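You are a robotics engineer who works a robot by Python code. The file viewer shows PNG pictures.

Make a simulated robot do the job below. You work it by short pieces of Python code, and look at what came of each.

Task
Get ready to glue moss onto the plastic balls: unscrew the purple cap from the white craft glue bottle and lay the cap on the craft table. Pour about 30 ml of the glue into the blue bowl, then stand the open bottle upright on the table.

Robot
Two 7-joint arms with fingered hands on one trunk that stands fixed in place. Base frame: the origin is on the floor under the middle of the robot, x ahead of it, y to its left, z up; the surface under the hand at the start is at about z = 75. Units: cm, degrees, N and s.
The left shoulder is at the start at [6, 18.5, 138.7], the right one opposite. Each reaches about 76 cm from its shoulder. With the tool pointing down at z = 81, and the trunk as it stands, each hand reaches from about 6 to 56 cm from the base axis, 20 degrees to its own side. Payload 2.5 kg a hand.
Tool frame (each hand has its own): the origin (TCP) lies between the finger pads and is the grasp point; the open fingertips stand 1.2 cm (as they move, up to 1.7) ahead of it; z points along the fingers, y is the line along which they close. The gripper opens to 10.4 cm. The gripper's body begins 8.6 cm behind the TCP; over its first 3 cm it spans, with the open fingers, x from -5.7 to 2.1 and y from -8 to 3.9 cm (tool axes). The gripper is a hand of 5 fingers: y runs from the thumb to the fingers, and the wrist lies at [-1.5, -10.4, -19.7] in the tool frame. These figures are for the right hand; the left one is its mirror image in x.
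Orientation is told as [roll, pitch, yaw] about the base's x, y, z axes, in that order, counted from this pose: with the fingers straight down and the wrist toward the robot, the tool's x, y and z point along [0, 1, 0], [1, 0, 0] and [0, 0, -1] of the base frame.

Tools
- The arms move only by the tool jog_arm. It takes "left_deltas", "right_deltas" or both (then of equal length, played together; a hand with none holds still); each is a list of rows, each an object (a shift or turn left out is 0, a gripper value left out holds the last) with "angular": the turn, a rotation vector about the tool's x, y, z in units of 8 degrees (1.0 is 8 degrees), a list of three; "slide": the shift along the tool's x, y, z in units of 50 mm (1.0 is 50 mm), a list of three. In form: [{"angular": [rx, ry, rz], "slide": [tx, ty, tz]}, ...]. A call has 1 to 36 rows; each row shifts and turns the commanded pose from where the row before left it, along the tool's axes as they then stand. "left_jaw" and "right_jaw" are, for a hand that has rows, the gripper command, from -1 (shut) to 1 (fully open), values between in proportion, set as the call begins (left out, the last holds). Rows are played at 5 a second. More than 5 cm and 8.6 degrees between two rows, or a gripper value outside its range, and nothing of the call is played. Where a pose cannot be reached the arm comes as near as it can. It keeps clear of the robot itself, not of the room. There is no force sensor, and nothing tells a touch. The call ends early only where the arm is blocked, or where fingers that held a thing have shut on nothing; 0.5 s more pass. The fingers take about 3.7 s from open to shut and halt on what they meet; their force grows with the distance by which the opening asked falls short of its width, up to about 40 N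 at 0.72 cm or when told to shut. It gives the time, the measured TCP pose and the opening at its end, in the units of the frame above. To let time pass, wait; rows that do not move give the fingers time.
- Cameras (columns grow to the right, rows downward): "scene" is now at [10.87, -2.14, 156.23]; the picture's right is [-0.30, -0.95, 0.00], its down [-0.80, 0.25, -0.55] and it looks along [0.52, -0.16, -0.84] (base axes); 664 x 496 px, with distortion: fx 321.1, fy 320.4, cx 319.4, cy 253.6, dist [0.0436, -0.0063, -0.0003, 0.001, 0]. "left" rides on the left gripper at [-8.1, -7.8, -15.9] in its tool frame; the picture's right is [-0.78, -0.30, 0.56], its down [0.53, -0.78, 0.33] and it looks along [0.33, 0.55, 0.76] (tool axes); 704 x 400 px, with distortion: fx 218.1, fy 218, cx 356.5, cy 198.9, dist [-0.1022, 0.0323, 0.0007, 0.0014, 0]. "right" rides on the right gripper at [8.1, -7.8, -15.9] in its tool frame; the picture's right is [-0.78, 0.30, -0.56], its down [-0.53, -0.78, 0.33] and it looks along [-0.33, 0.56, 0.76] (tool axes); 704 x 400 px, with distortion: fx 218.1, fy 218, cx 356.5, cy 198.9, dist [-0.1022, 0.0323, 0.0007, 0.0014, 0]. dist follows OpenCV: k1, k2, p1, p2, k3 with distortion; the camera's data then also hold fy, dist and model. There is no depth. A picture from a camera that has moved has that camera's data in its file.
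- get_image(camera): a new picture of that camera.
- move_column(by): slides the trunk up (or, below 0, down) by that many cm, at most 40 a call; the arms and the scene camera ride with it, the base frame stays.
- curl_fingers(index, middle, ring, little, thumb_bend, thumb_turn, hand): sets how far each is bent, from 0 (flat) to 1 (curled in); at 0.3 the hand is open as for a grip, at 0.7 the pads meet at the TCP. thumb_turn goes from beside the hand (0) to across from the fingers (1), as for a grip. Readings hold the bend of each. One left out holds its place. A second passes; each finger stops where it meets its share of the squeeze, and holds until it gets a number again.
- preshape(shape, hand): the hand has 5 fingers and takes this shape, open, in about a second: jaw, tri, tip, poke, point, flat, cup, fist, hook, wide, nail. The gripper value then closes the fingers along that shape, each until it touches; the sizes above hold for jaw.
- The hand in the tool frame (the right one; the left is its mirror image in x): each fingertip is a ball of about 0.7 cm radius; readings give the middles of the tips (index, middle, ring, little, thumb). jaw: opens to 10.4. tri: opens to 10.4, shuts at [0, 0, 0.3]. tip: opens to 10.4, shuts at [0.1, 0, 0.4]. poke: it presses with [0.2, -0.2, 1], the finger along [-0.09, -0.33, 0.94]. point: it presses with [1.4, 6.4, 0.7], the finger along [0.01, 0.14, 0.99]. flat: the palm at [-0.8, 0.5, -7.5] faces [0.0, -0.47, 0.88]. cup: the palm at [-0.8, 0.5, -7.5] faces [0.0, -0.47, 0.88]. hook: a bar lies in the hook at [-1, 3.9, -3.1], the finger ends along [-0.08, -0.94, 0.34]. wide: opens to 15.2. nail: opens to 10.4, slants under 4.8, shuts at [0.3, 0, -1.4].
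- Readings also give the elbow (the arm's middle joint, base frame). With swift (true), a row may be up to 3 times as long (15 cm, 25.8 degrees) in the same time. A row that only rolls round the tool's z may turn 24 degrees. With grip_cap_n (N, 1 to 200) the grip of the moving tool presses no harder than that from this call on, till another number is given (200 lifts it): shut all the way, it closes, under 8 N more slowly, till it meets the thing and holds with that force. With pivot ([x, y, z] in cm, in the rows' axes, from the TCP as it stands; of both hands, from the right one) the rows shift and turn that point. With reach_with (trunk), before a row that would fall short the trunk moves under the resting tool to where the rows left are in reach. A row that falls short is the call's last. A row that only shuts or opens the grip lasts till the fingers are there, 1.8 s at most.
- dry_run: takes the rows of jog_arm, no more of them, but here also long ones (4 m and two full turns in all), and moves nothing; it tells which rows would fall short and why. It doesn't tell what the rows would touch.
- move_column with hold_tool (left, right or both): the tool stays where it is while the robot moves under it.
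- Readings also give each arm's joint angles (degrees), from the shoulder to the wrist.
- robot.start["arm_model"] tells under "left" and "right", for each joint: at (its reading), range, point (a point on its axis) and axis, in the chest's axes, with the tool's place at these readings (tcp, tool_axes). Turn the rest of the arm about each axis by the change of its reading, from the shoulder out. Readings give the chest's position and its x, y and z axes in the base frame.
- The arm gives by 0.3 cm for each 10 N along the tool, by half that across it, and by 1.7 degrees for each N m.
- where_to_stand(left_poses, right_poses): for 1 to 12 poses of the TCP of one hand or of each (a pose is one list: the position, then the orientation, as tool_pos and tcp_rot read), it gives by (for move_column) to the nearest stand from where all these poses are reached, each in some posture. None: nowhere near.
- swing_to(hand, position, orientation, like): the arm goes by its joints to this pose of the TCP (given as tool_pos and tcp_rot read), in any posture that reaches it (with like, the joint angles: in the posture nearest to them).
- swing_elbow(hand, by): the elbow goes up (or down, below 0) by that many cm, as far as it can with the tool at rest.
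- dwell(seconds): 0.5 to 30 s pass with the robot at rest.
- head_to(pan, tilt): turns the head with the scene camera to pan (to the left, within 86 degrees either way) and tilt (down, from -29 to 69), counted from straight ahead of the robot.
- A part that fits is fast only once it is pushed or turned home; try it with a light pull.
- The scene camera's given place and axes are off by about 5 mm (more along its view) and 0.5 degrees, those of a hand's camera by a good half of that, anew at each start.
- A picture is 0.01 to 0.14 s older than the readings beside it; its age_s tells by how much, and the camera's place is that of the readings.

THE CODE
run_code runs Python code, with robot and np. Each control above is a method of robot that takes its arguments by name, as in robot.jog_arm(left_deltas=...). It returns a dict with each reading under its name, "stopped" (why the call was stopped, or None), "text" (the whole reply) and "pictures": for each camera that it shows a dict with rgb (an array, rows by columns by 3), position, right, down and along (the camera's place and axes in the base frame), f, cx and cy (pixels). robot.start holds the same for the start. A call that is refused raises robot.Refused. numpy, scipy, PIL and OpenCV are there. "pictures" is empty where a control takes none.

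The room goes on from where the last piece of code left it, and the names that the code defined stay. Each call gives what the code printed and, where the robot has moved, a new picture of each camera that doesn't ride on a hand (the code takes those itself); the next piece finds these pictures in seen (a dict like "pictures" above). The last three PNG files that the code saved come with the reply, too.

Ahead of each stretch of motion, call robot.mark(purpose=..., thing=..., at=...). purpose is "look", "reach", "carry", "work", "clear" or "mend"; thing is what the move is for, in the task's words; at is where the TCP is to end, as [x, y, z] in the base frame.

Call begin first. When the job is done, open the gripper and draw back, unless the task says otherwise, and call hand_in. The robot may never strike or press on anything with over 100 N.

Request:
begin()

```text
The code runs in /workdir/runs/start0.
t: 0.0
left_tool_pos: [53.06, 2.06, 120.0]
left_tcp_rot: [0.0, 0.0, 0.0]
left_gripper_width: 10.36
left_shape: jaw
left_bend: [0.3, 0.3, 0.3, 0.3, 0.3, 0.97]
left_fingertips: [[-0.64, 5.85, 0.3], [1.08, 5.81, 0.32], [2.75, 5.96, 0.03], [4.21, 5.71, -1.91], [0.02, -5.88, 0.21]]
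left_joint angles: [57.7, 8.3, -43.3, 92.2, 20.4, -101.7, 44.3]
left_elbow: [29.55, 21.07, 125.58]
right_tool_pos: [35.86, -39.3, 110.37]
right_tcp_rot: [0.0, 0.0, 0.0]
right_gripper_width: 10.39
right_shape: jaw
right_bend: [0.3, 0.3, 0.3, 0.3, 0.3, 0.97]
right_fingertips: [[0.57, 5.77, 0.3], [-1.1, 5.92, 0.44], [-2.75, 5.87, 0.03], [-4.32, 5.69, -1.88], [0.0, -5.92, 0.21]]
right_joint angles: [-6.7, 118.7, -38.4, 118.1, 26.3, -8.7, 86.1]
right_elbow: [9.06, -42.83, 150.35]
trunk travel left (down, up): [-78.2, 15.8]
chest position: [-0.03, -0.09, 138.69]
chest axes: [[1.0, 0.0, 0.0], [0.0, 1.0, 0.0], [0.0, 0.0, 1.0]]
head pan, tilt: [-17.3, 57.0]
at 0 s; pictures: scene
```

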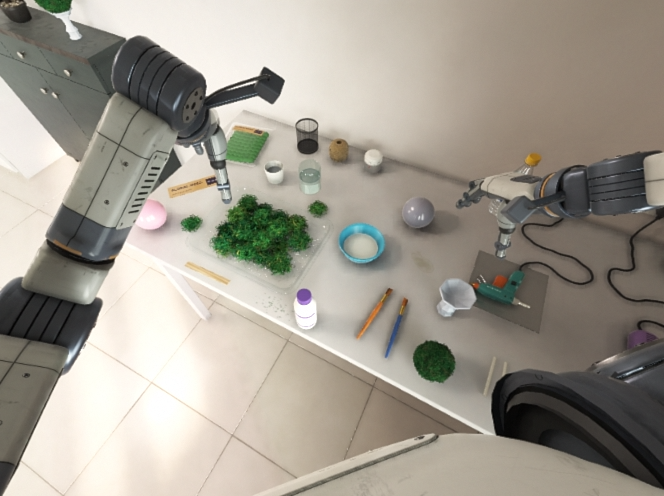

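```python
import numpy as np, cv2
from PIL import Image
print(robot.start.keys())
print(robot.start['arm_model'])
P={}
for c in ['scene','left','right']:
    r=robot.get_image(camera=c)
    p=r['pictures'][c]; P[c]=p
    print(c,{k:v for k,v in p.items() if k!='rgb'})
im=Image.fromarray(P['scene']['rgb'])
im.crop((260,190,460,370)).resize((1200,1080),Image.LANCZOS).save('a.png')
Image.fromarray(P['left']['rgb']).resize((1408,800),Image.LANCZOS).save('b.png')
Image.fromarray(P['right']['rgb']).resize((1408,800),Image.LANCZOS).save('c.png')
```

```text
dict_keys(['stopped', 'text', 't', 'left_tool_pos', 'left_tcp_rot', 'left_gripper_width', 'left_shape', 'left_bend', 'left_fingertips', 'left_joint angles', 'left_elbow', 'right_tool_pos', 'right_tcp_rot', 'right_gripper_width', 'right_shape', 'right_bend', 'right_fingertips', 'right_joint angles', 'right_elbow', 'trunk travel left (down, up)', 'chest position', 'chest axes', 'head pan, tilt', 'pictures', 'arm_model'])
{'left': {'at': [57.73, 8.3, -43.3, 92.25, 20.39, -101.66, 44.31], 'range': [[-66.0, 170.0], [-23.0, 147.0], [-147.0, 147.0], [2.0, 144.0], [-164.0, 164.0], [-115.0, 115.0], [-172.0, 172.0]], 'point': [[6.0, 12.62, 0.0], [6.0, 18.5, 0.0], [12.78, 19.67, -4.28], [29.53, 21.04, -13.14], [34.9, 15.59, -9.3], [42.66, 3.5, 1.0], [45.97, 3.5, -3.39]], 'axis': [[0.0, -1.0, 0.0], [0.5339, 0.0, 0.8456], [-0.8367, -0.1444, 0.5283], [-0.2773, -0.7201, -0.6361], [-0.4391, 0.6838, -0.5827], [-0.5576, -0.716, -0.42], [-0.6012, -0.0006, 0.7991]], 'slides': [False, False, False, False, False, False, False], 'tcp': [53.09, 2.01, -18.73], 'tool_axes': [[-0.0008, 1.0, 0.0001], [1.0, 0.0008, -0.0007], [-0.0007, 0.0001, -1.0]]}, 'right': {'at': [-6.74, 118.69, -38.44, 118.1, 26.33, -8.67, 86.1], 'range': [[-66.0, 170.0], [-23.0,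 147.0], [-147.0, 147.0], [2.0, 144.0], [-164.0, 164.0], [-115.0, 115.0], [-172.0, 172.0]], 'point': [[6.0, -12.62, 0.0], [6.0, -18.5, 0.0], [6.45, -25.61, 3.86], [8.95, -42.78, 11.61], [14.74, -43.36, 5.33], [25.4, -40.71, -8.52], [28.71, -40.72, -12.91]], 'axis': [[0.0, -1.0, 0.0], [-0.9931, 0.0, 0.1173], [0.0563, -0.8772, 0.4768], [0.698, 0.376, 0.6095], [0.6032, 0.1499, -0.7833], [0.7967, -0.0685, 0.6004], [0.6018, -0.0006, -0.7986]], 'slides': [False, False, False, False, False, False, False], 'tcp': [35.85, -39.23, -28.24], 'tool_axes': [[0.0007, 1.0, -0.0002], [1.0, -0.0007, 0.0], [0.0, -0.0002, -1.0]]}}
scene {'position': array([ 10.87,  -2.14, 156.23]), 'right': array([-0.2967, -0.955 ,  0.    ]), 'down': array([-0.8006,  0.2487, -0.5451]), 'along': array([ 0.5206, -0.1617, -0.8384]), 'f': 321.1, 'cx': 319.4, 'cy': 253.6, 'fy': 320.4, 'dist': array([ 0.0436, -0.0063, -0.0003,  0.001 ,  0.    ]), 'model': 'radial', 'age_s': 0.087}
left {'position': array([ 45.4 ,  -5.9 , 135.83]), 'right': array([-0.2959, -0.7757, -0.5574]), 'down': array([-0.7777,  0.5345, -0.3309]), 'along': array([ 0.5546,  0.3355, -0.7614]), 'f': 218.1, 'cx': 356.5, 'cy': 198.9, 'fy': 218.0, 'dist': array([-0.1022,  0.0323,  0.0007,  0.0014,  0.    ]), 'model': 'radial', 'age_s': 0.076}
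right {'position': array([ 28.06, -31.11, 126.38]), 'right': array([ 0.2949, -0.7758,  0.5577]), 'down': array([-0.7767, -0.5346, -0.333 ]), 'along': array([ 0.5565, -0.3351, -0.7603]), 'f': 218.1, 'cx': 356.5, 'cy': 198.9, 'fy': 218.0, 'dist': array([-0.1022,  0.0323,  0.0007,  0.0014,  0.    ]), 'model': 'radial', 'age_s': 0.074}
at 0 s; pictures: a.png, b.png, c.png
```

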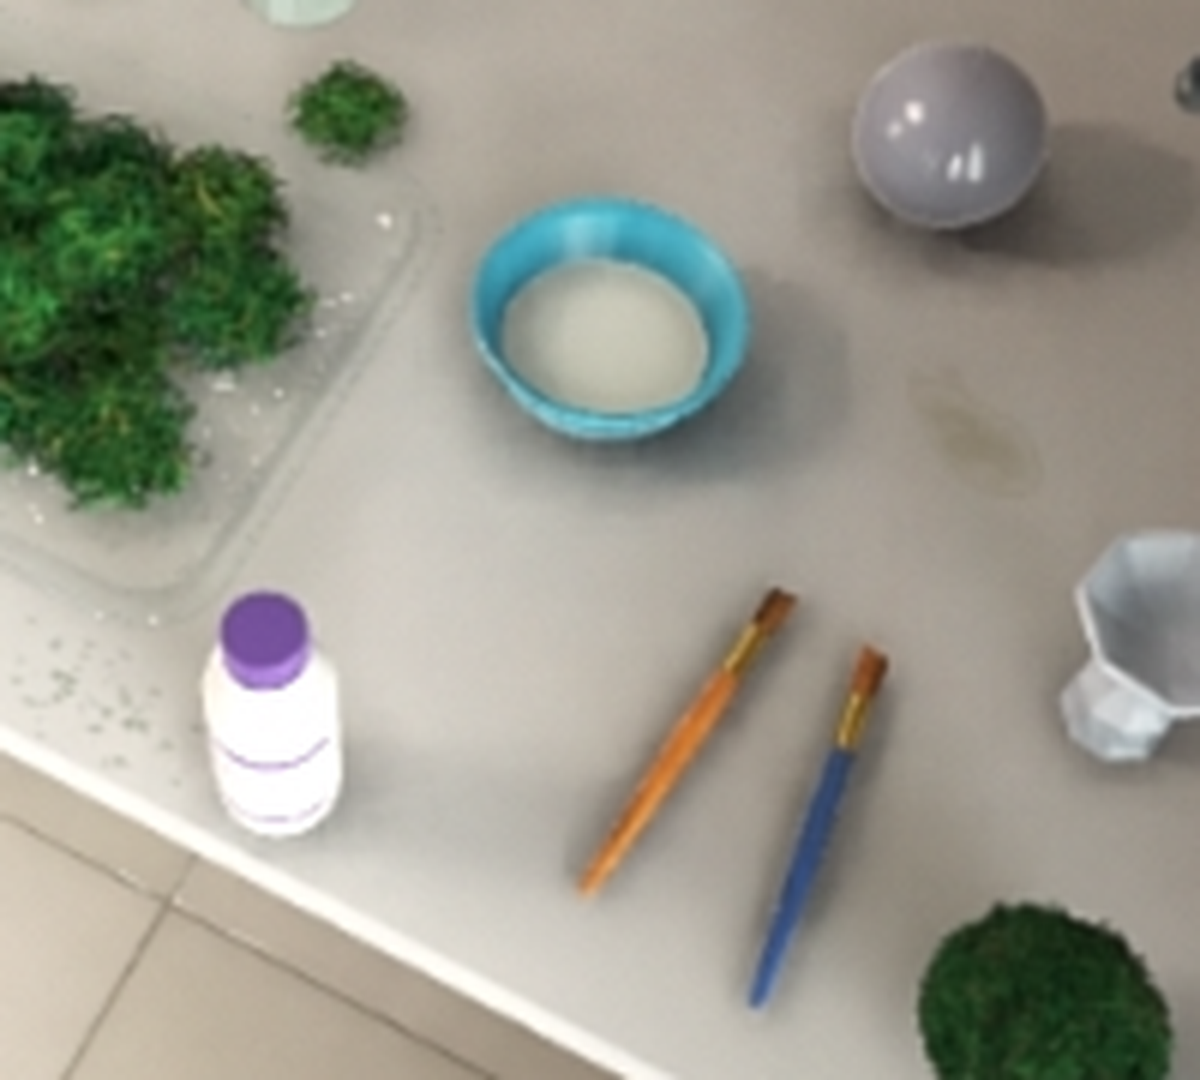

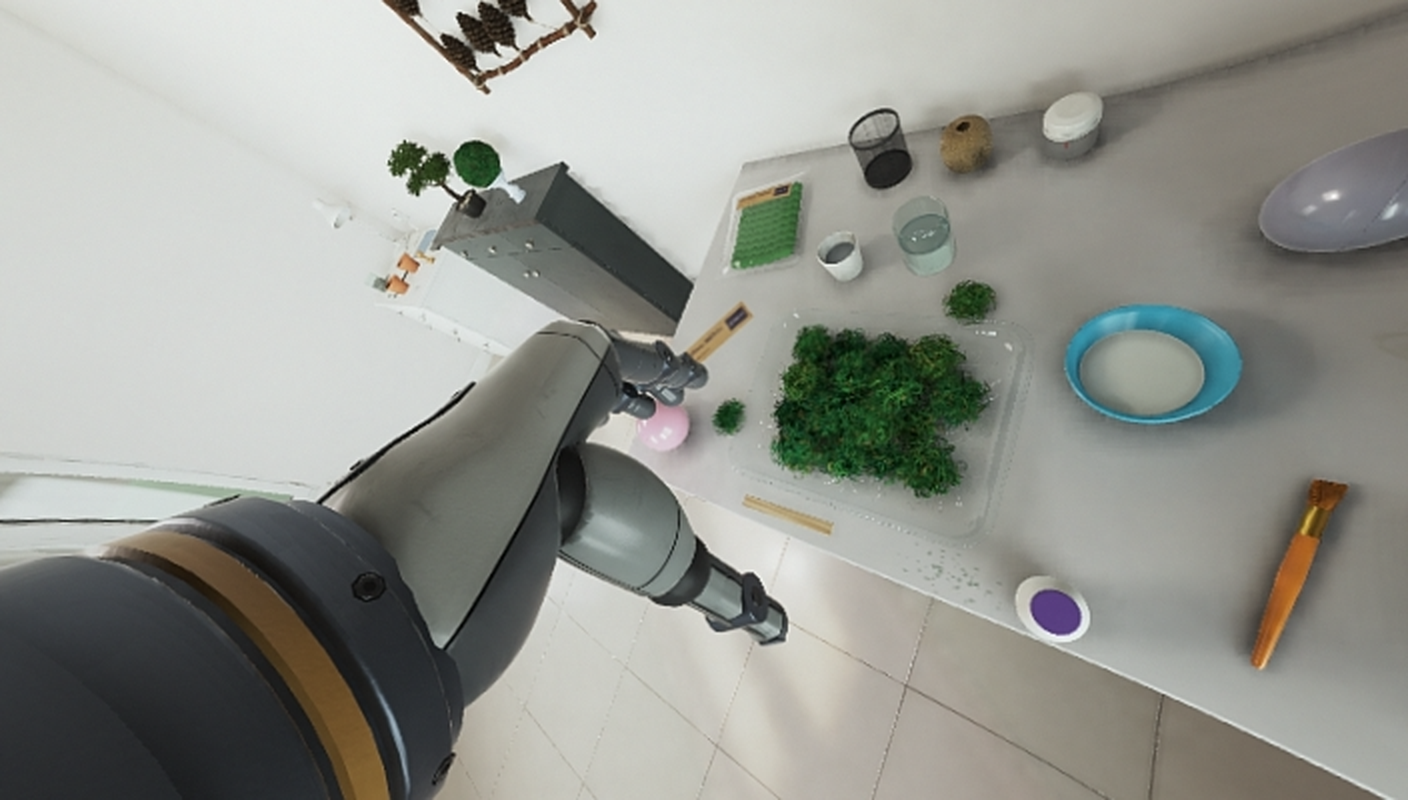

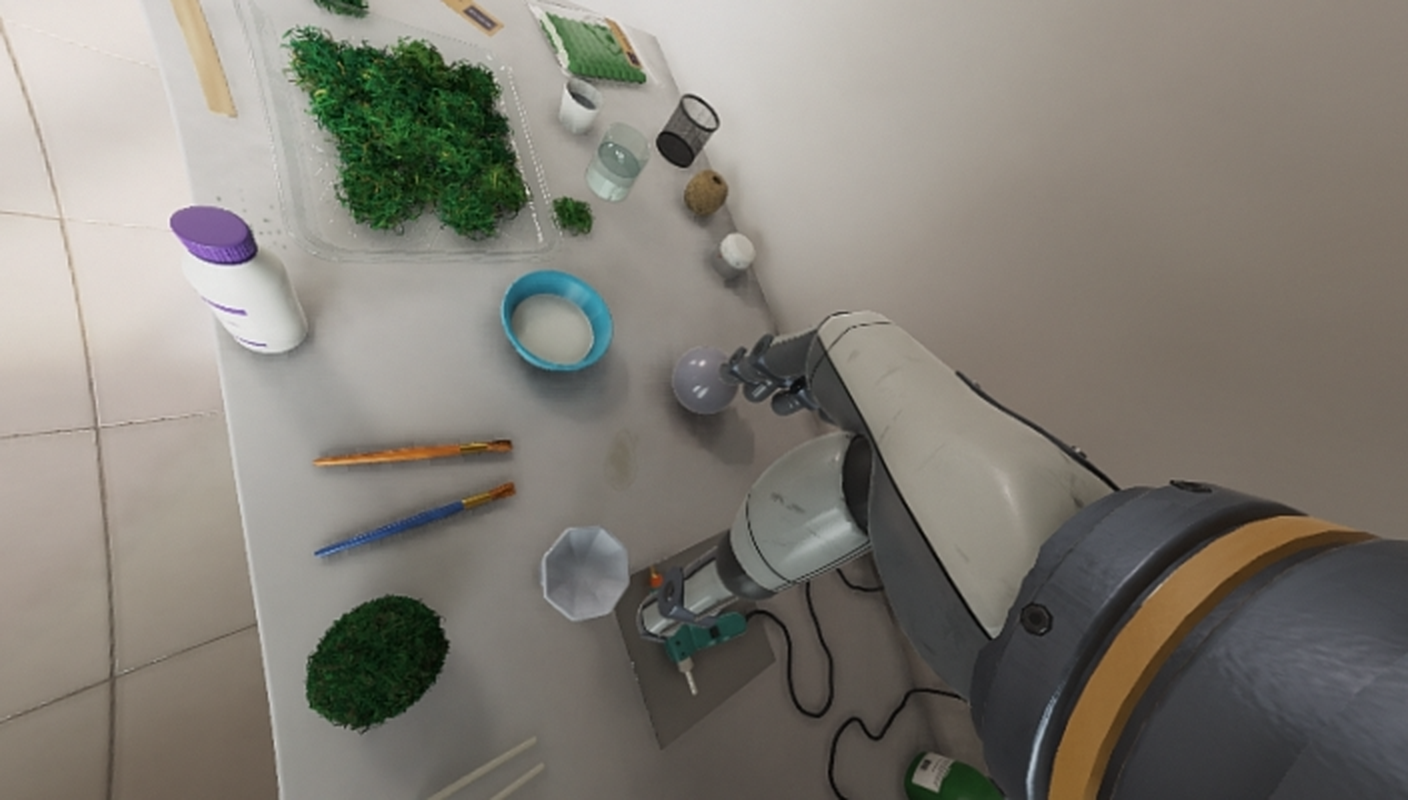

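```python
from scipy.spatial.transform import Rotation as Rot
from scipy.optimize import least_squares
from PIL import ImageDraw
def Kof(p): return np.array([[p['f'],0,p['cx']],[0,p.get('fy',p['f']),p['cy']],[0,0,1.]])
def Rof(p):
    M=np.array([p['right'],p['down'],p['along']],float); u,s,v=np.linalg.svd(M); return u@v
def ray(p,uv):
    n=cv2.undistortPointsIter(np.array([[uv]],float),Kof(p),np.array(p['dist'],float),None,None,(3,100,1e-9))[0,0]
    d=Rof(p).T@np.array([n[0],n[1],1.]); return np.array(p['position'],float), d/np.linalg.norm(d)
def onz(p,uv,z):
    o,d=ray(p,uv); return o+d*(z-o[2])/d[2]
def proj(p,X):
    X=np.atleast_2d(np.array(X,float)); Xc=(X-p['position'])@Rof(p).T
    return cv2.projectPoints(Xc,np.zeros(3),np.zeros(3),Kof(p),np.array(p['dist'],float))[0][:,0]
def tri(*obs):
    A=np.zeros((3,3));b=np.zeros(3);rs=[ray(p,uv) for p,uv in obs]
    for o,d in rs:
        M=np.eye(3)-np.outer(d,d);A+=M;b+=M@o
    X=np.linalg.solve(A,b)
    return X,[round(float(np.linalg.norm(np.cross(X-o,d))),2) for o,d in rs]
def zoom(p,box,s,name,curves=(),step=10,gamma=1.0):
    a=p['rgb']
    if gamma!=1: a=(255*(a/255.)**gamma).astype(np.uint8)
    im=Image.fromarray(a).crop(box).resize(((box[2]-box[0])*s,(box[3]-box[1])*s),Image.BICUBIC)
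    d=ImageDraw.Draw(im)
    f=lambda u,v:((u+.5-box[0])*s,(v+.5-box[1])*s)
    if step:
        for u in range(-(-box[0]//step)*step,box[2],step):
            x,_=f(u,0); d.line([x,0,x,8],fill='red'); d.text((x+2,8),str(u),fill='red')
        for v in range(-(-box[1]//step)*step,box[3],step):
            _,y=f(0,v); d.line([0,y,8,y],fill='red'); d.text((10,y-5),str(v),fill='red')
    for C in curves:
        for u,v in proj(p,C):
            x,y=f(u,v); d.ellipse([x-1,y-1,x+1,y+1],fill='red')
    im.save(name); return im
def circ(c,r,n=40):
    t=np.linspace(0,2*np.pi,n,endpoint=False); return np.c_[c[0]+r*np.cos(t),c[1]+r*np.sin(t),np.full(n,c[2])]
zoom(P['scene'],(280,280,335,340),16,'a.png',step=5,gamma=2)
zoom(P['left'],(490,270,560,335),14,'b.png',step=5)
zoom(P['right'],(70,90,170,190),10,'c.png',step=5)
```

```text
at 0 s; pictures: a.png, b.png, c.png
```

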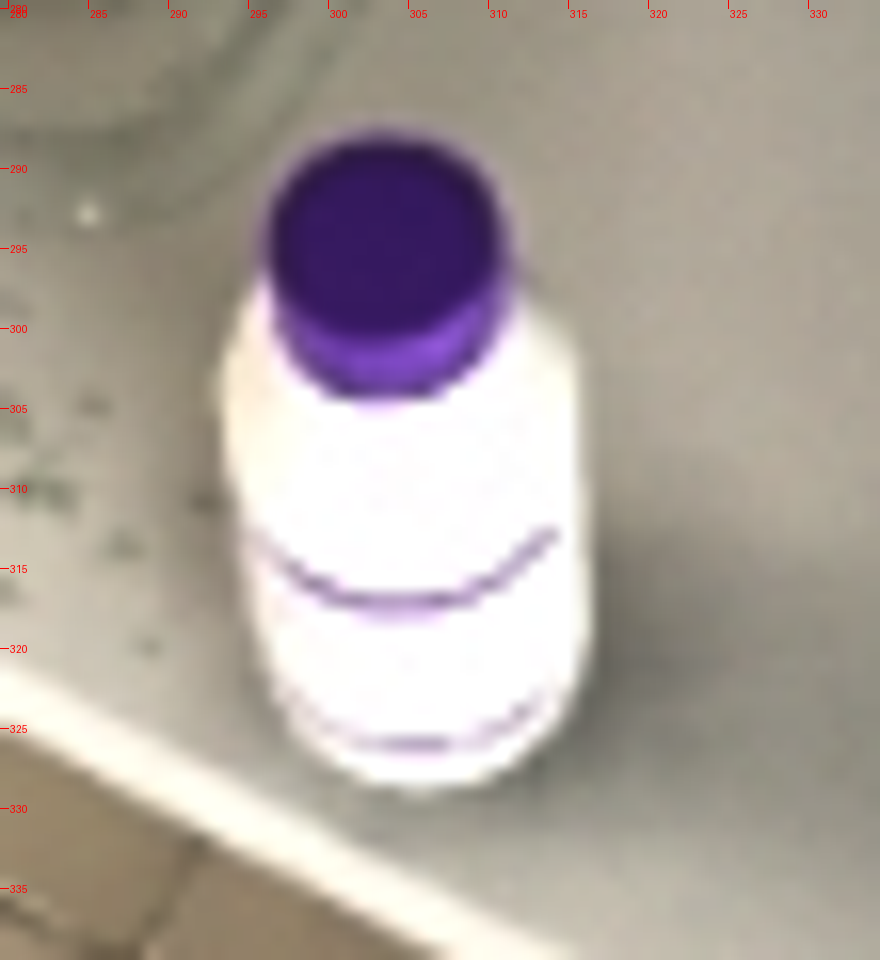

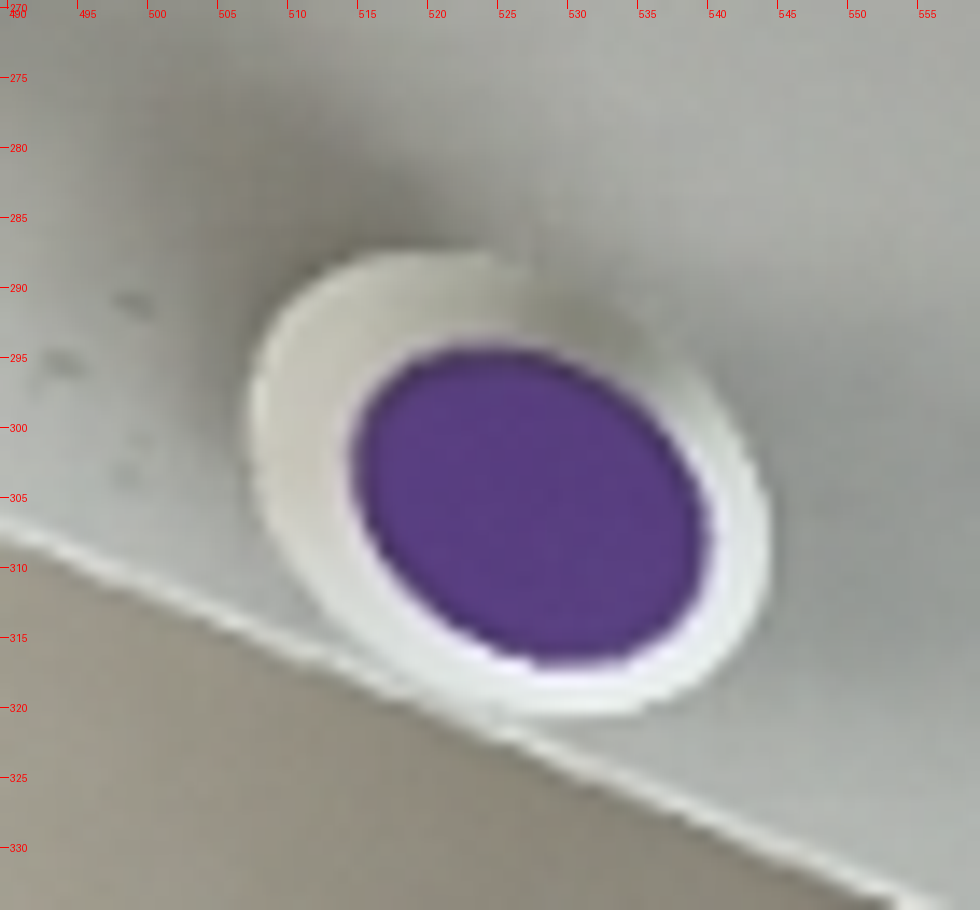

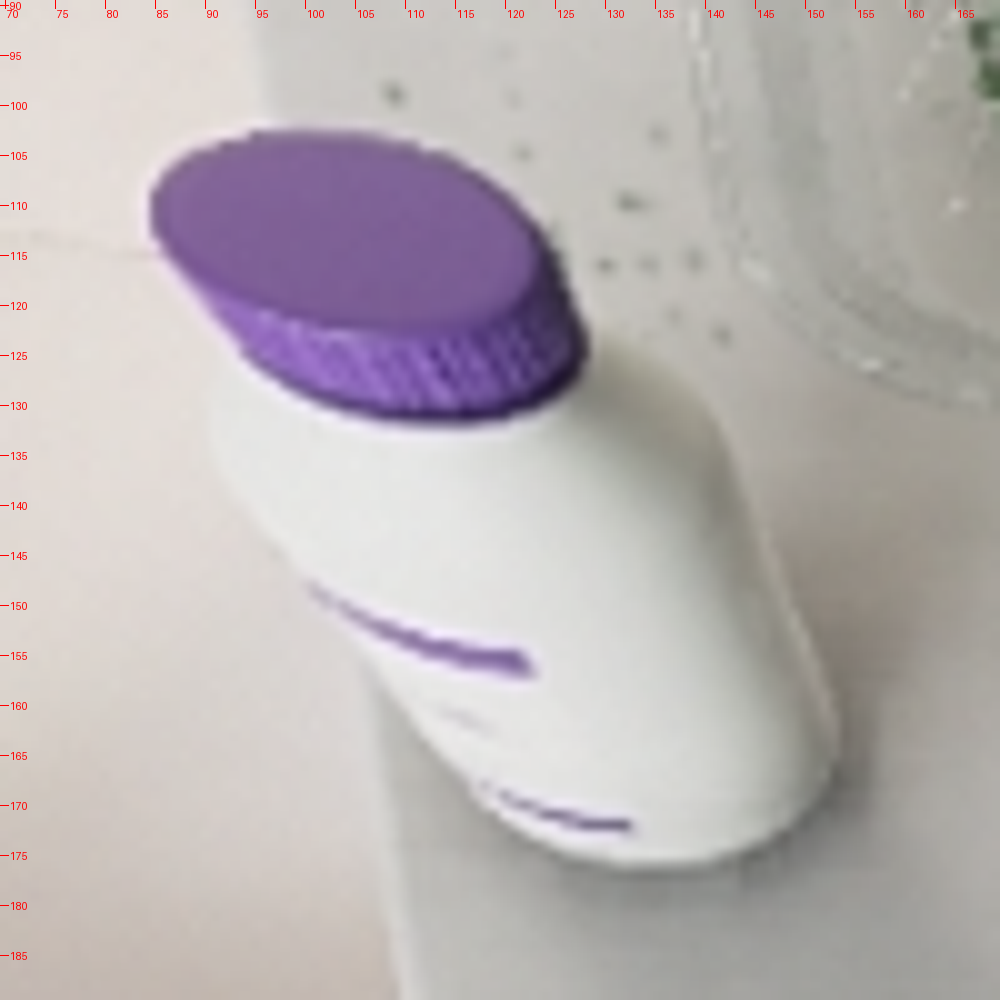

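```python
S,L,Rr=P['scene'],P['left'],P['right']
X,e=tri((S,(303.5,294.3)),(L,(527.2,305.5)),(Rr,(104.3,112.5)));print('captop',X,e)
for pr in [((S,(303.5,294.3)),(L,(527.2,305.5))),((S,(303.5,294.3)),(Rr,(104.3,112.5))),((L,(527.2,305.5)),(Rr,(104.3,112.5)))]: print(tri(*pr))
print('brush end',tri((S,(260+587/6-.5,190+890/6-.5)),(L,(1258/2-.5,665/2-.5)),(Rr,(316/2-.5,462/2-.5))))
print('brush tip',tri((S,(260+783/6-.5,190+594/6-.5)),(L,(1331/2-.5,482/2-.5)),(Rr,(511/2-.5,444/2-.5))))
zoom(S,(330,215,395,272),14,'a.png',step=5)
zoom(L,(520,140,635,225),9,'b.png',step=5)
zoom(Rr,(240,125,320,195),12,'c.png',step=5)
```

```text
captop [42.10972008 -7.53498552 90.8936665 ] [0.57, 0.56, 0.07]
(array([42.14284889, -7.54401898, 90.90052265]), [0.56, 0.56])
(array([41.7331495 , -8.03510657, 91.65461004]), [0.01, 0.01])
(array([42.23337235, -7.04588459, 90.24337975]), [0.08, 0.08])
brush end (array([ 33.37250703, -18.49328888,  76.43468392]), [0.63, 0.56, 0.08])
brush tip (array([ 43.73049454, -32.21987931,  76.24588226]), [0.54, 0.46, 0.12])
at 0 s; pictures: a.png, b.png, c.png
```

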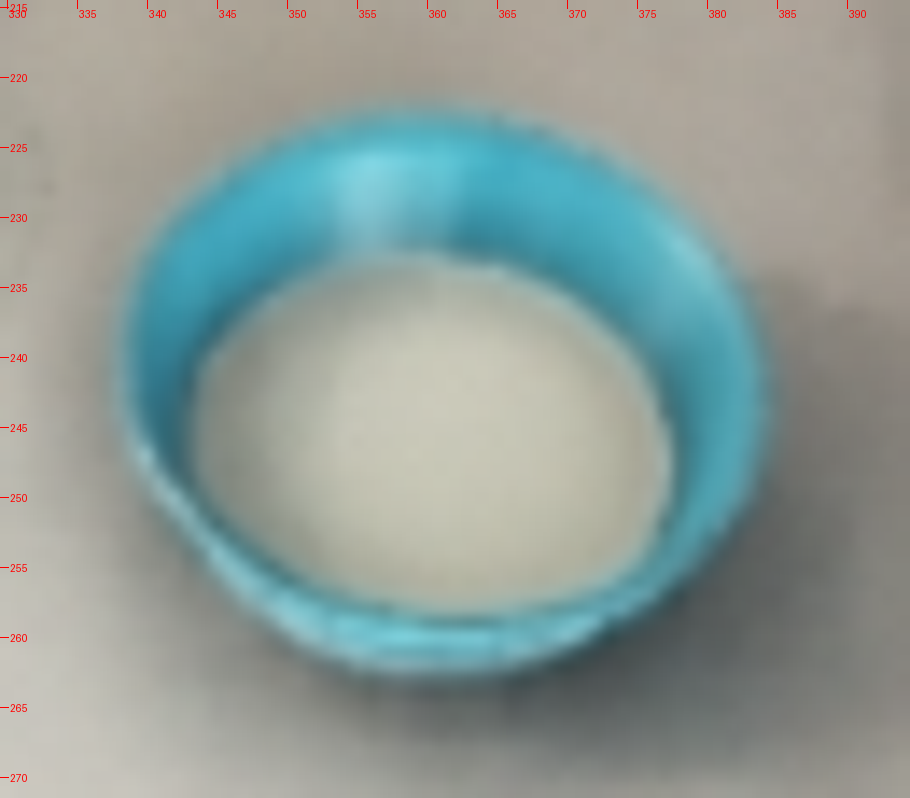

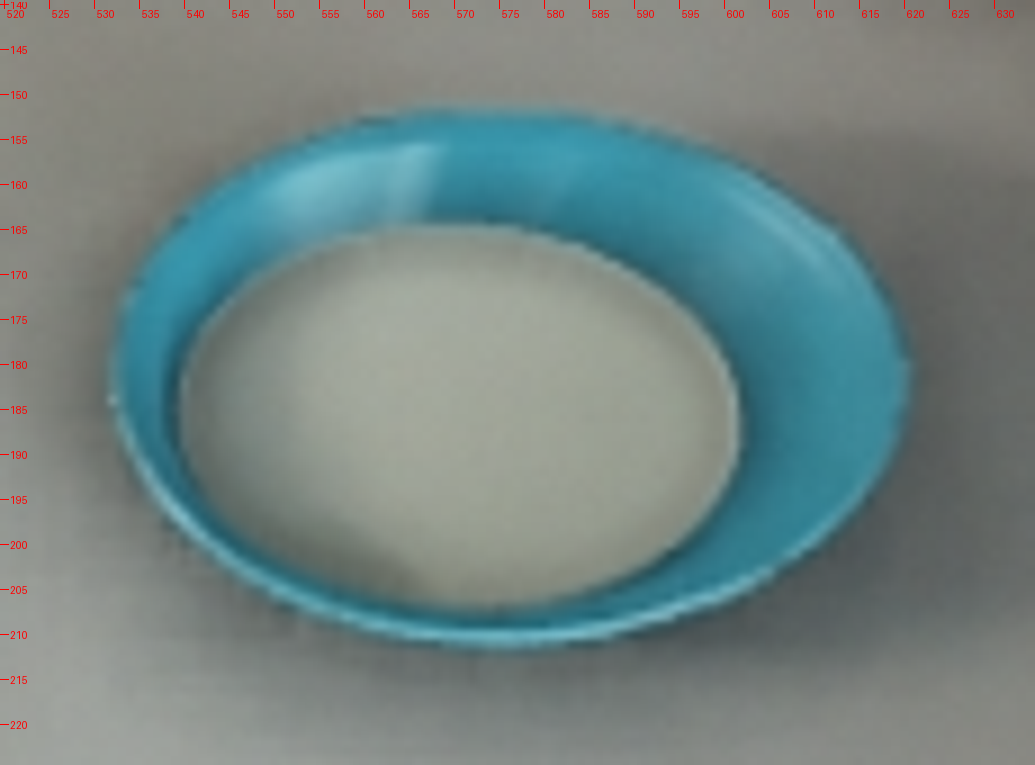

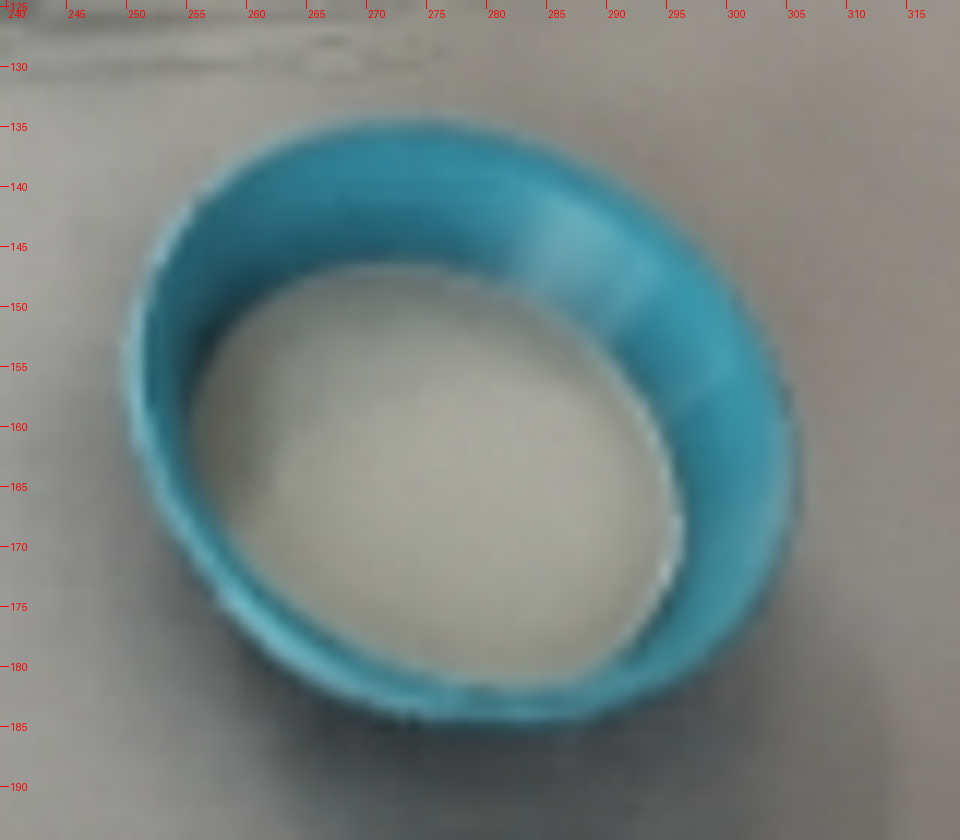

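```python
def rect(p,z,xr,yr,res):
    xs=np.arange(xr[1],xr[0],-res); ys=np.arange(yr[1],yr[0],-res)
    G=np.stack(np.meshgrid(xs,ys,indexing='ij'),-1).reshape(-1,2)
    uv=proj(p,np.c_[G,np.full(len(G),z)]).reshape(len(xs),len(ys),2).astype(np.float32)
    return cv2.remap(p['rgb'],uv[...,0],uv[...,1],cv2.INTER_CUBIC)
def rectsave(p,z,xr,yr,res,name,st=5):
    im=Image.fromarray(rect(p,z,xr,yr,res)); d=ImageDraw.Draw(im)
    for x in range(xr[0],xr[1]+1,st):
        for y in range(yr[0],yr[1]+1,st):
            u,v=(yr[1]-y)/res,(xr[1]-x)/res; d.line([u-3,v,u+3,v],fill='red'); d.line([u,v-3,u,v+3],fill='red')
        d.text((2,(xr[1]-x)/res),str(x),fill='red')
    for y in range(yr[0],yr[1]+1,st): d.text(((yr[1]-y)/res,12),str(y),fill='red')
    im.save(name)
for p,n in zip((S,L,Rr),'abc'): rectsave(p,75,(15,80),(-55,25),0.07,n+'.png')
```

```text
at 0 s; pictures: a.png, b.png, c.png
```

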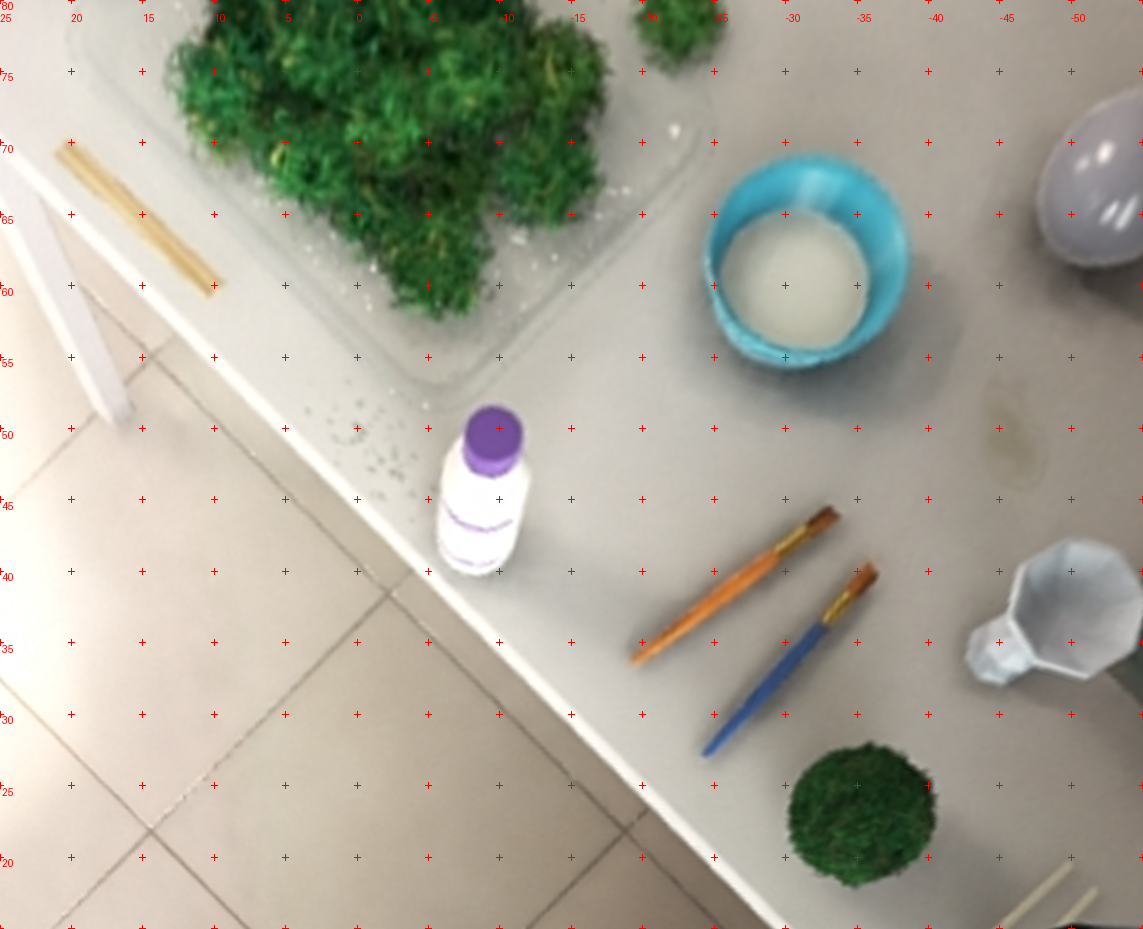

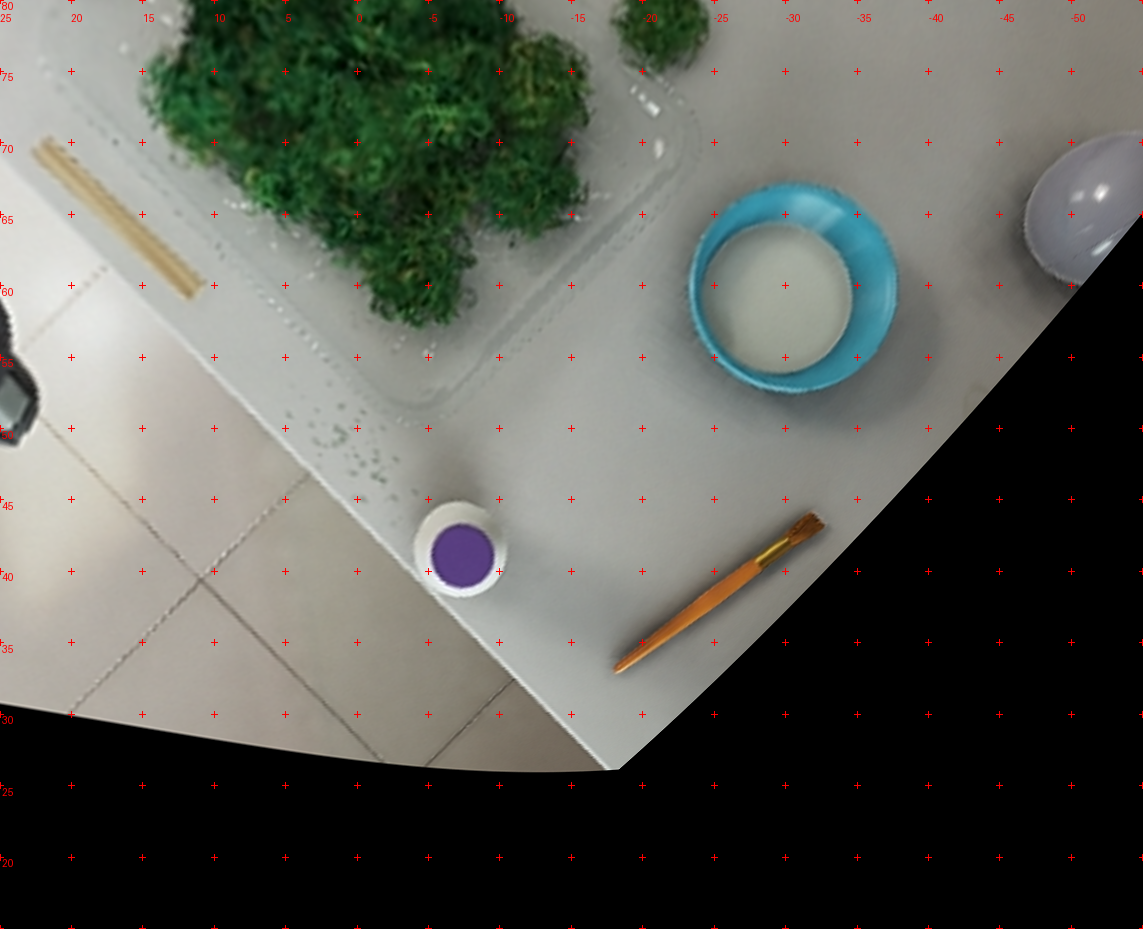

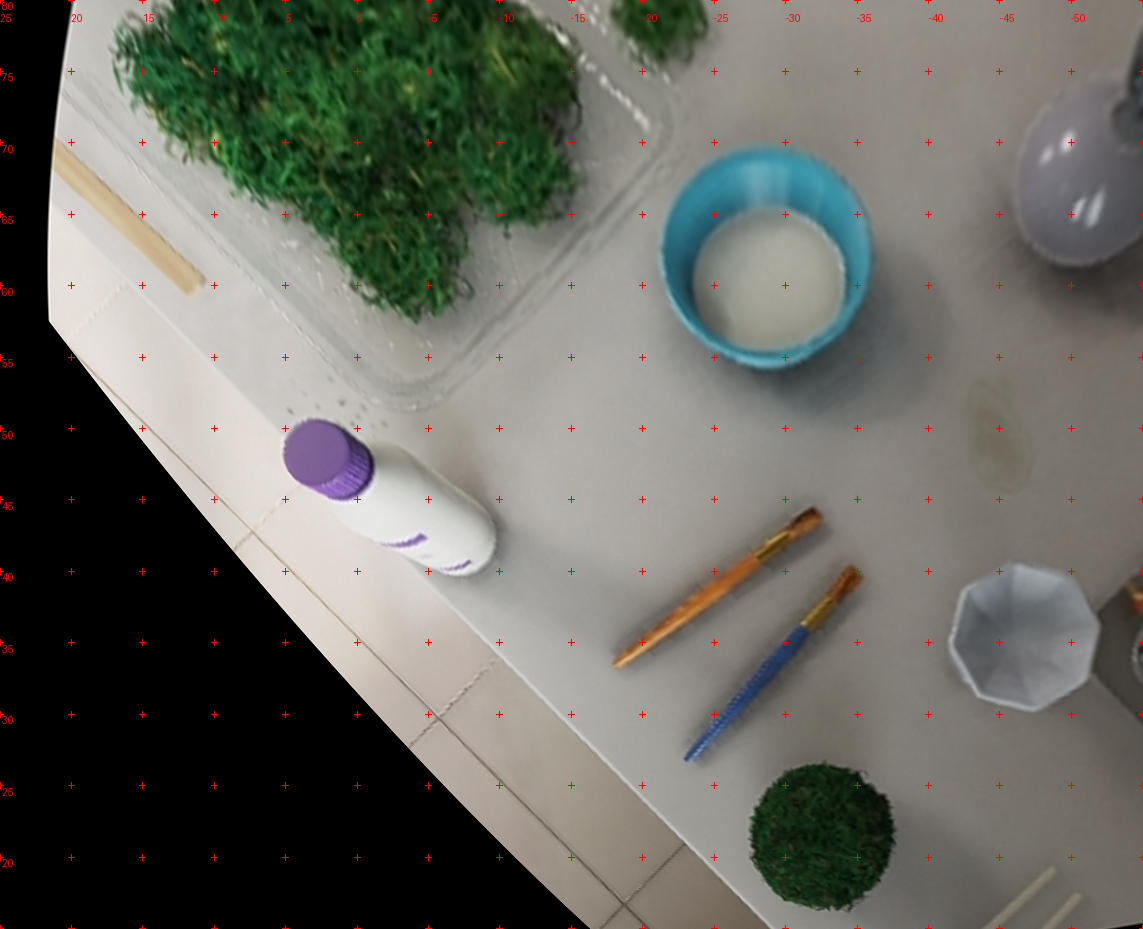

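```python
def r2uv(p,q): return proj(p,[80-q[1]*0.07,25-q[0]*0.07,75])[0]
F=[({'scene':(632,662),'left':(614,671),'right':(613,665)},75.4,.3),
({'scene':(835,511),'left':(819,517),'right':(819,512)},75.4,.3),
({'scene':(704,755),'right':(686,760)},75.4,.3),
({'scene':(218,289),'left':(200,291),'right':(200,288)},75.2,.3),
({'scene':(360,402),'left':(342,405),'right':(341,402)},75,.2),
({'scene':(308,411),'left':(289,414),'right':(290,411)},75,.2),
({'scene':(1071,863),'right':(1054,869)},75.4,.3),
({'scene':(1097,889),'right':(1080,894)},75.4,.3),
({'scene':(390,595),'left':(201,577),'right':(252,533)},0,.05),
({'scene':(626,830),'right':(439,719)},0,.05)]
OB=[({c:r2uv(P[c],q) for c,q in o.items()},z,s) for o,z,s in F]
OB.append(({'scene':np.array((303.5,294.3)),'left':np.array((527.0,305.4)),'right':np.array((104.8,112.7))},90.4,3))
cams=['scene','left','right']
def corr(p,v):
    q=dict(p); M=Rof(p); M2=Rot.from_rotvec(np.radians(v[:3])).as_matrix()@M
    q['right'],q['down'],q['along']=M2; q['position']=np.array(p['position'])+M.T@v[3:6]; return q
def res(x):
    r=[];Q={}
    for i,c in enumerate(cams):
        v=x[6*i:6*i+6]; Q[c]=corr(P[c],v); r+=list(v/(0.5 if i==0 else 0.25))
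    for j,(o,z,s) in enumerate(OB):
        X=x[18+3*j:21+3*j]; r.append((X[2]-z)/s)
        for c,uv in o.items(): r+=list((proj(Q[c],X)[0]-uv)/0.5)
    return np.array(r)
x0=np.r_[np.zeros(18),np.concatenate([onz(P['right'],o['right'],z) for o,z,s in OB])]
so=least_squares(res,x0);np.set_printoptions(precision=2,suppress=True,linewidth=150)
print(so.cost,so.x[:18].reshape(3,6),so.x[18:].reshape(-1,3))
CAL={c:so.x[6*i:6*i+6] for i,c in enumerate(cams)}
Q0={c:corr(P[c],CAL[c]) for c in cams}
B=so.x[-3:].copy()
cv=[circ(B,1.68),circ(B-[0,0,1.9],1.68),circ([B[0],B[1],75.2],2.65),circ([B[0],B[1],85.5],2.65)]
zoom(Q0['scene'],(280,280,335,340),16,'a.png',cv,step=5,gamma=2)
zoom(Q0['left'],(490,270,560,335),14,'b.png',cv,step=5)
zoom(Q0['right'],(70,90,170,190),10,'c.png',cv,step=5,gamma=2)
```

```text
14494.926215161031 [[ 12.19  18.11  -8.66  27.27 -16.03   6.7 ]
 [ -6.34   4.85  -2.12   3.72   3.32  -2.59]
 [  3.92  -6.04   5.45  -6.23  -7.86  -2.16]] [[ 34.82 -16.06  73.91]
 [ 44.36 -29.98  75.96]
 [ 28.   -21.44  74.45]
 [ 62.88  12.57  71.54]
 [ 53.39   2.05  74.33]
 [ 53.04   5.58  73.84]
 [ 20.68 -45.39  78.93]
 [ 19.12 -46.77  79.7 ]
 [ 55.02  41.5    0.06]
 [ 27.12  13.03  -0.02]
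 [ 42.22  -6.74  93.96]]
at 0 s; pictures: a.png, b.png, c.png
```

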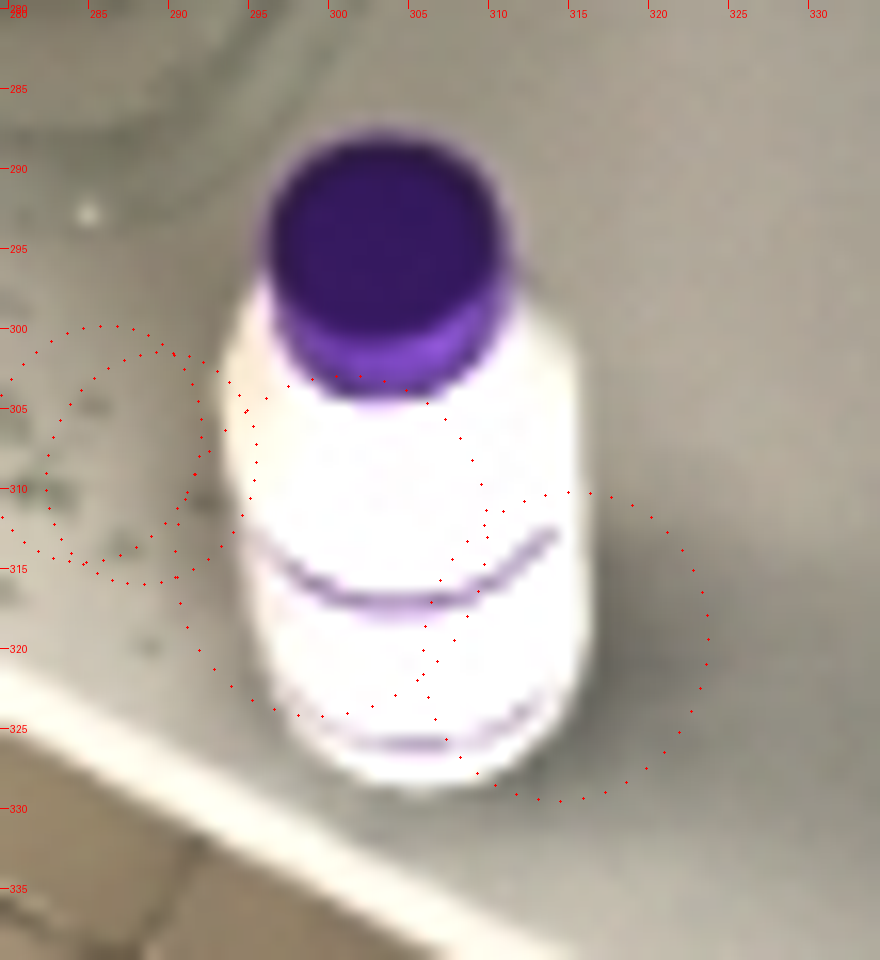

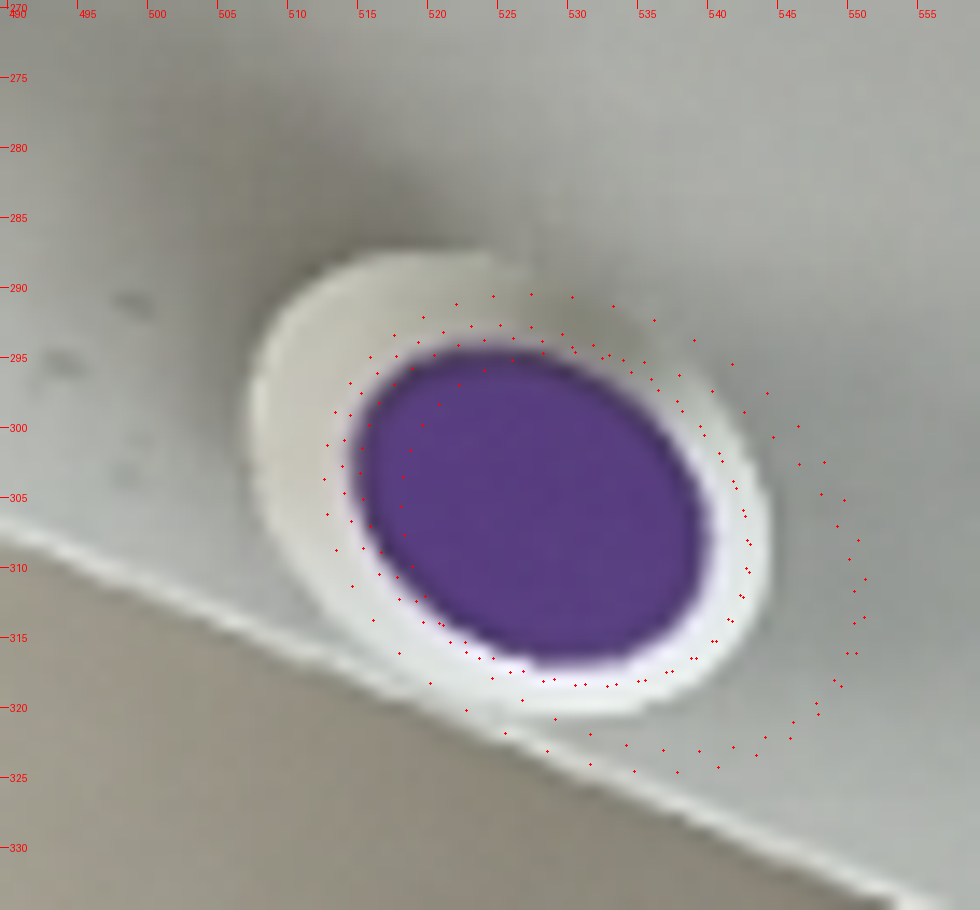

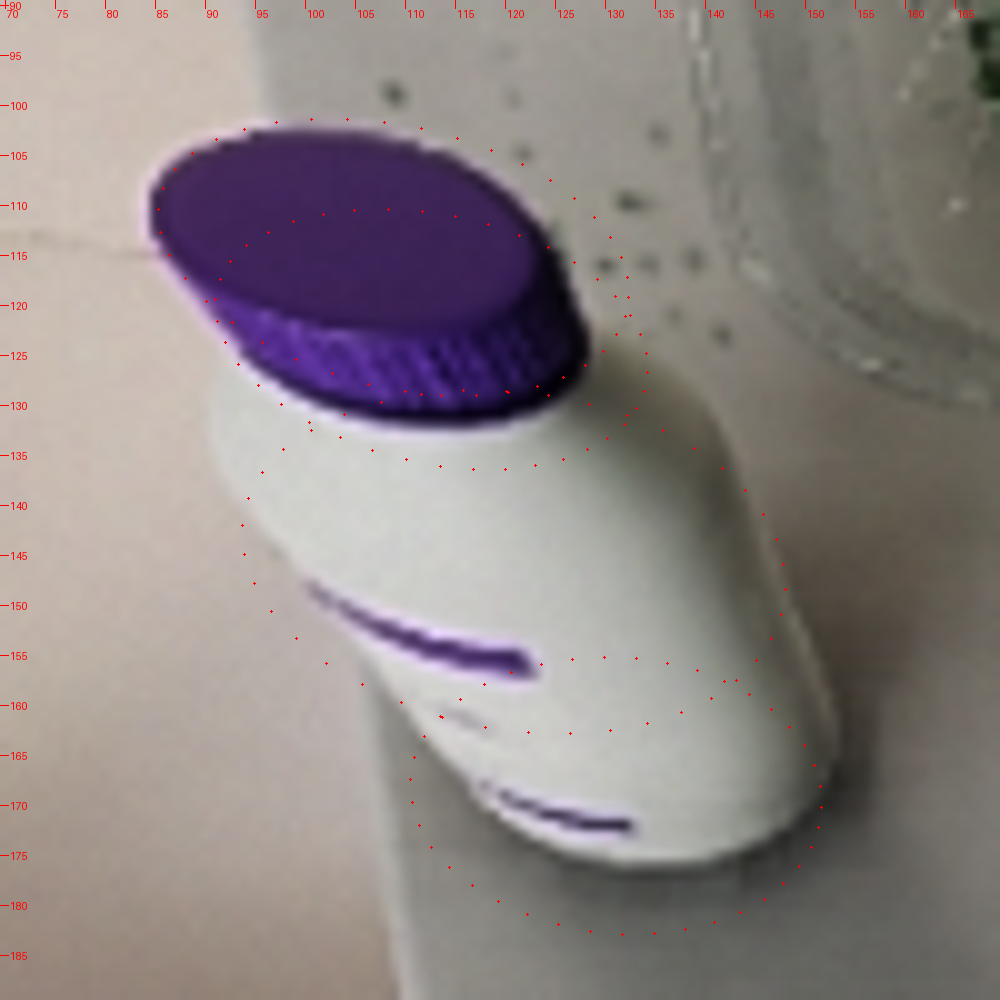

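```python
for c,qs in {'scene':[(390,595),(626,830),(151,831),(157,360)],'left':[(201,577)],'right':[(252,533),(439,719),(623,904)]}.items():
    for q in qs: print(c,q,onz(P[c],r2uv(P[c],q),0))
F2=F[:8]
OB=[({c:r2uv(P[c],q) for c,q in o.items()},z,s) for o,z,s in F2]+[OB[-1]]
x0=np.r_[np.zeros(18),np.concatenate([onz(P['right'],o['right'],z) for o,z,s in OB])]
so=least_squares(res,x0)
print(so.cost,so.x[:18].reshape(3,6),so.x[18:].reshape(-1,3))
```

```text
scene (390, 595) [63.72 -2.45  0.  ]
scene (626, 830) [ 32.08 -34.22   0.  ]
scene (151, 831) [31.95 29.73  0.  ]
scene (157, 360) [95.36 28.92  0.  ]
left (201, 577) [32.47 31.68  0.  ]
right (252, 533) [64.05 63.52  0.  ]
right (439, 719) [32.02 31.32  0.  ]
right (623, 904) [ 0.17 -0.36  0.  ]
3.041747555815244 [[ 0.12  0.29 -0.2  -0.46  0.16 -0.47]
 [-0.03  0.03  0.12  0.12 -0.08  0.04]
 [ 0.04  0.01  0.01 -0.04  0.04  0.09]] [[ 33.32 -18.09  75.48]
 [ 43.98 -32.35  75.29]
 [ 26.8  -23.13  75.44]
 [ 59.71  10.82  75.06]
 [ 51.73   0.93  75.08]
 [ 51.14   4.57  75.01]
 [ 19.25 -48.61  75.46]
 [ 17.48 -50.45  75.39]
 [ 42.3   -7.17  90.13]]
at 0 s; pictures: none, as the robot has not moved
```

```python
F2=F[:8]+[({'scene':(151,831),'left':(201,577),'right':(439,719)},0,.05)]
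OB=[({c:r2uv(P[c],q) for c,q in o.items()},z,s) for o,z,s in F2]+[OB[-1]]
x0=np.r_[np.zeros(18),np.concatenate([onz(P['right'],o['right'],z) for o,z,s in OB])]
so=least_squares(res,x0)
print(so.cost,so.x[:18].reshape(3,6),so.x[18:].reshape(-1,3))
CAL={c:so.x[6*i:6*i+6] for i,c in enumerate(cams)}
Q0={c:corr(P[c],CAL[c]) for c in cams}
B=so.x[-3:].copy()
cv=[circ(B,1.68),circ(B-[0,0,1.9],1.68),circ([B[0],B[1],75.2],2.65),circ([B[0],B[1],85.5],2.65)]
zoom(Q0['scene'],(280,280,335,340),16,'a.png',cv,step=5,gamma=2)
zoom(Q0['left'],(490,270,560,335),14,'b.png',cv,step=5)
zoom(Q0['right'],(70,90,170,190),10,'c.png',cv,step=5,gamma=2)
```

```text
5.00546462122366 [[-0.05  0.28 -0.23 -0.44  0.45 -0.42]
 [ 0.14 -0.07  0.12  0.08 -0.18  0.13]
 [-0.   -0.01 -0.04 -0.09  0.13  0.1 ]] [[ 33.28 -18.11  75.55]
 [ 43.94 -32.35  75.32]
 [ 26.78 -23.12  75.44]
 [ 59.64  10.76  75.12]
 [ 51.68   0.89  75.12]
 [ 51.09   4.53  75.04]
 [ 19.23 -48.56  75.45]
 [ 17.47 -50.4   75.38]
 [ 32.09  31.31  -0.  ]
 [ 42.27  -7.18  90.1 ]]
at 0 s; pictures: a.png, b.png, c.png
```

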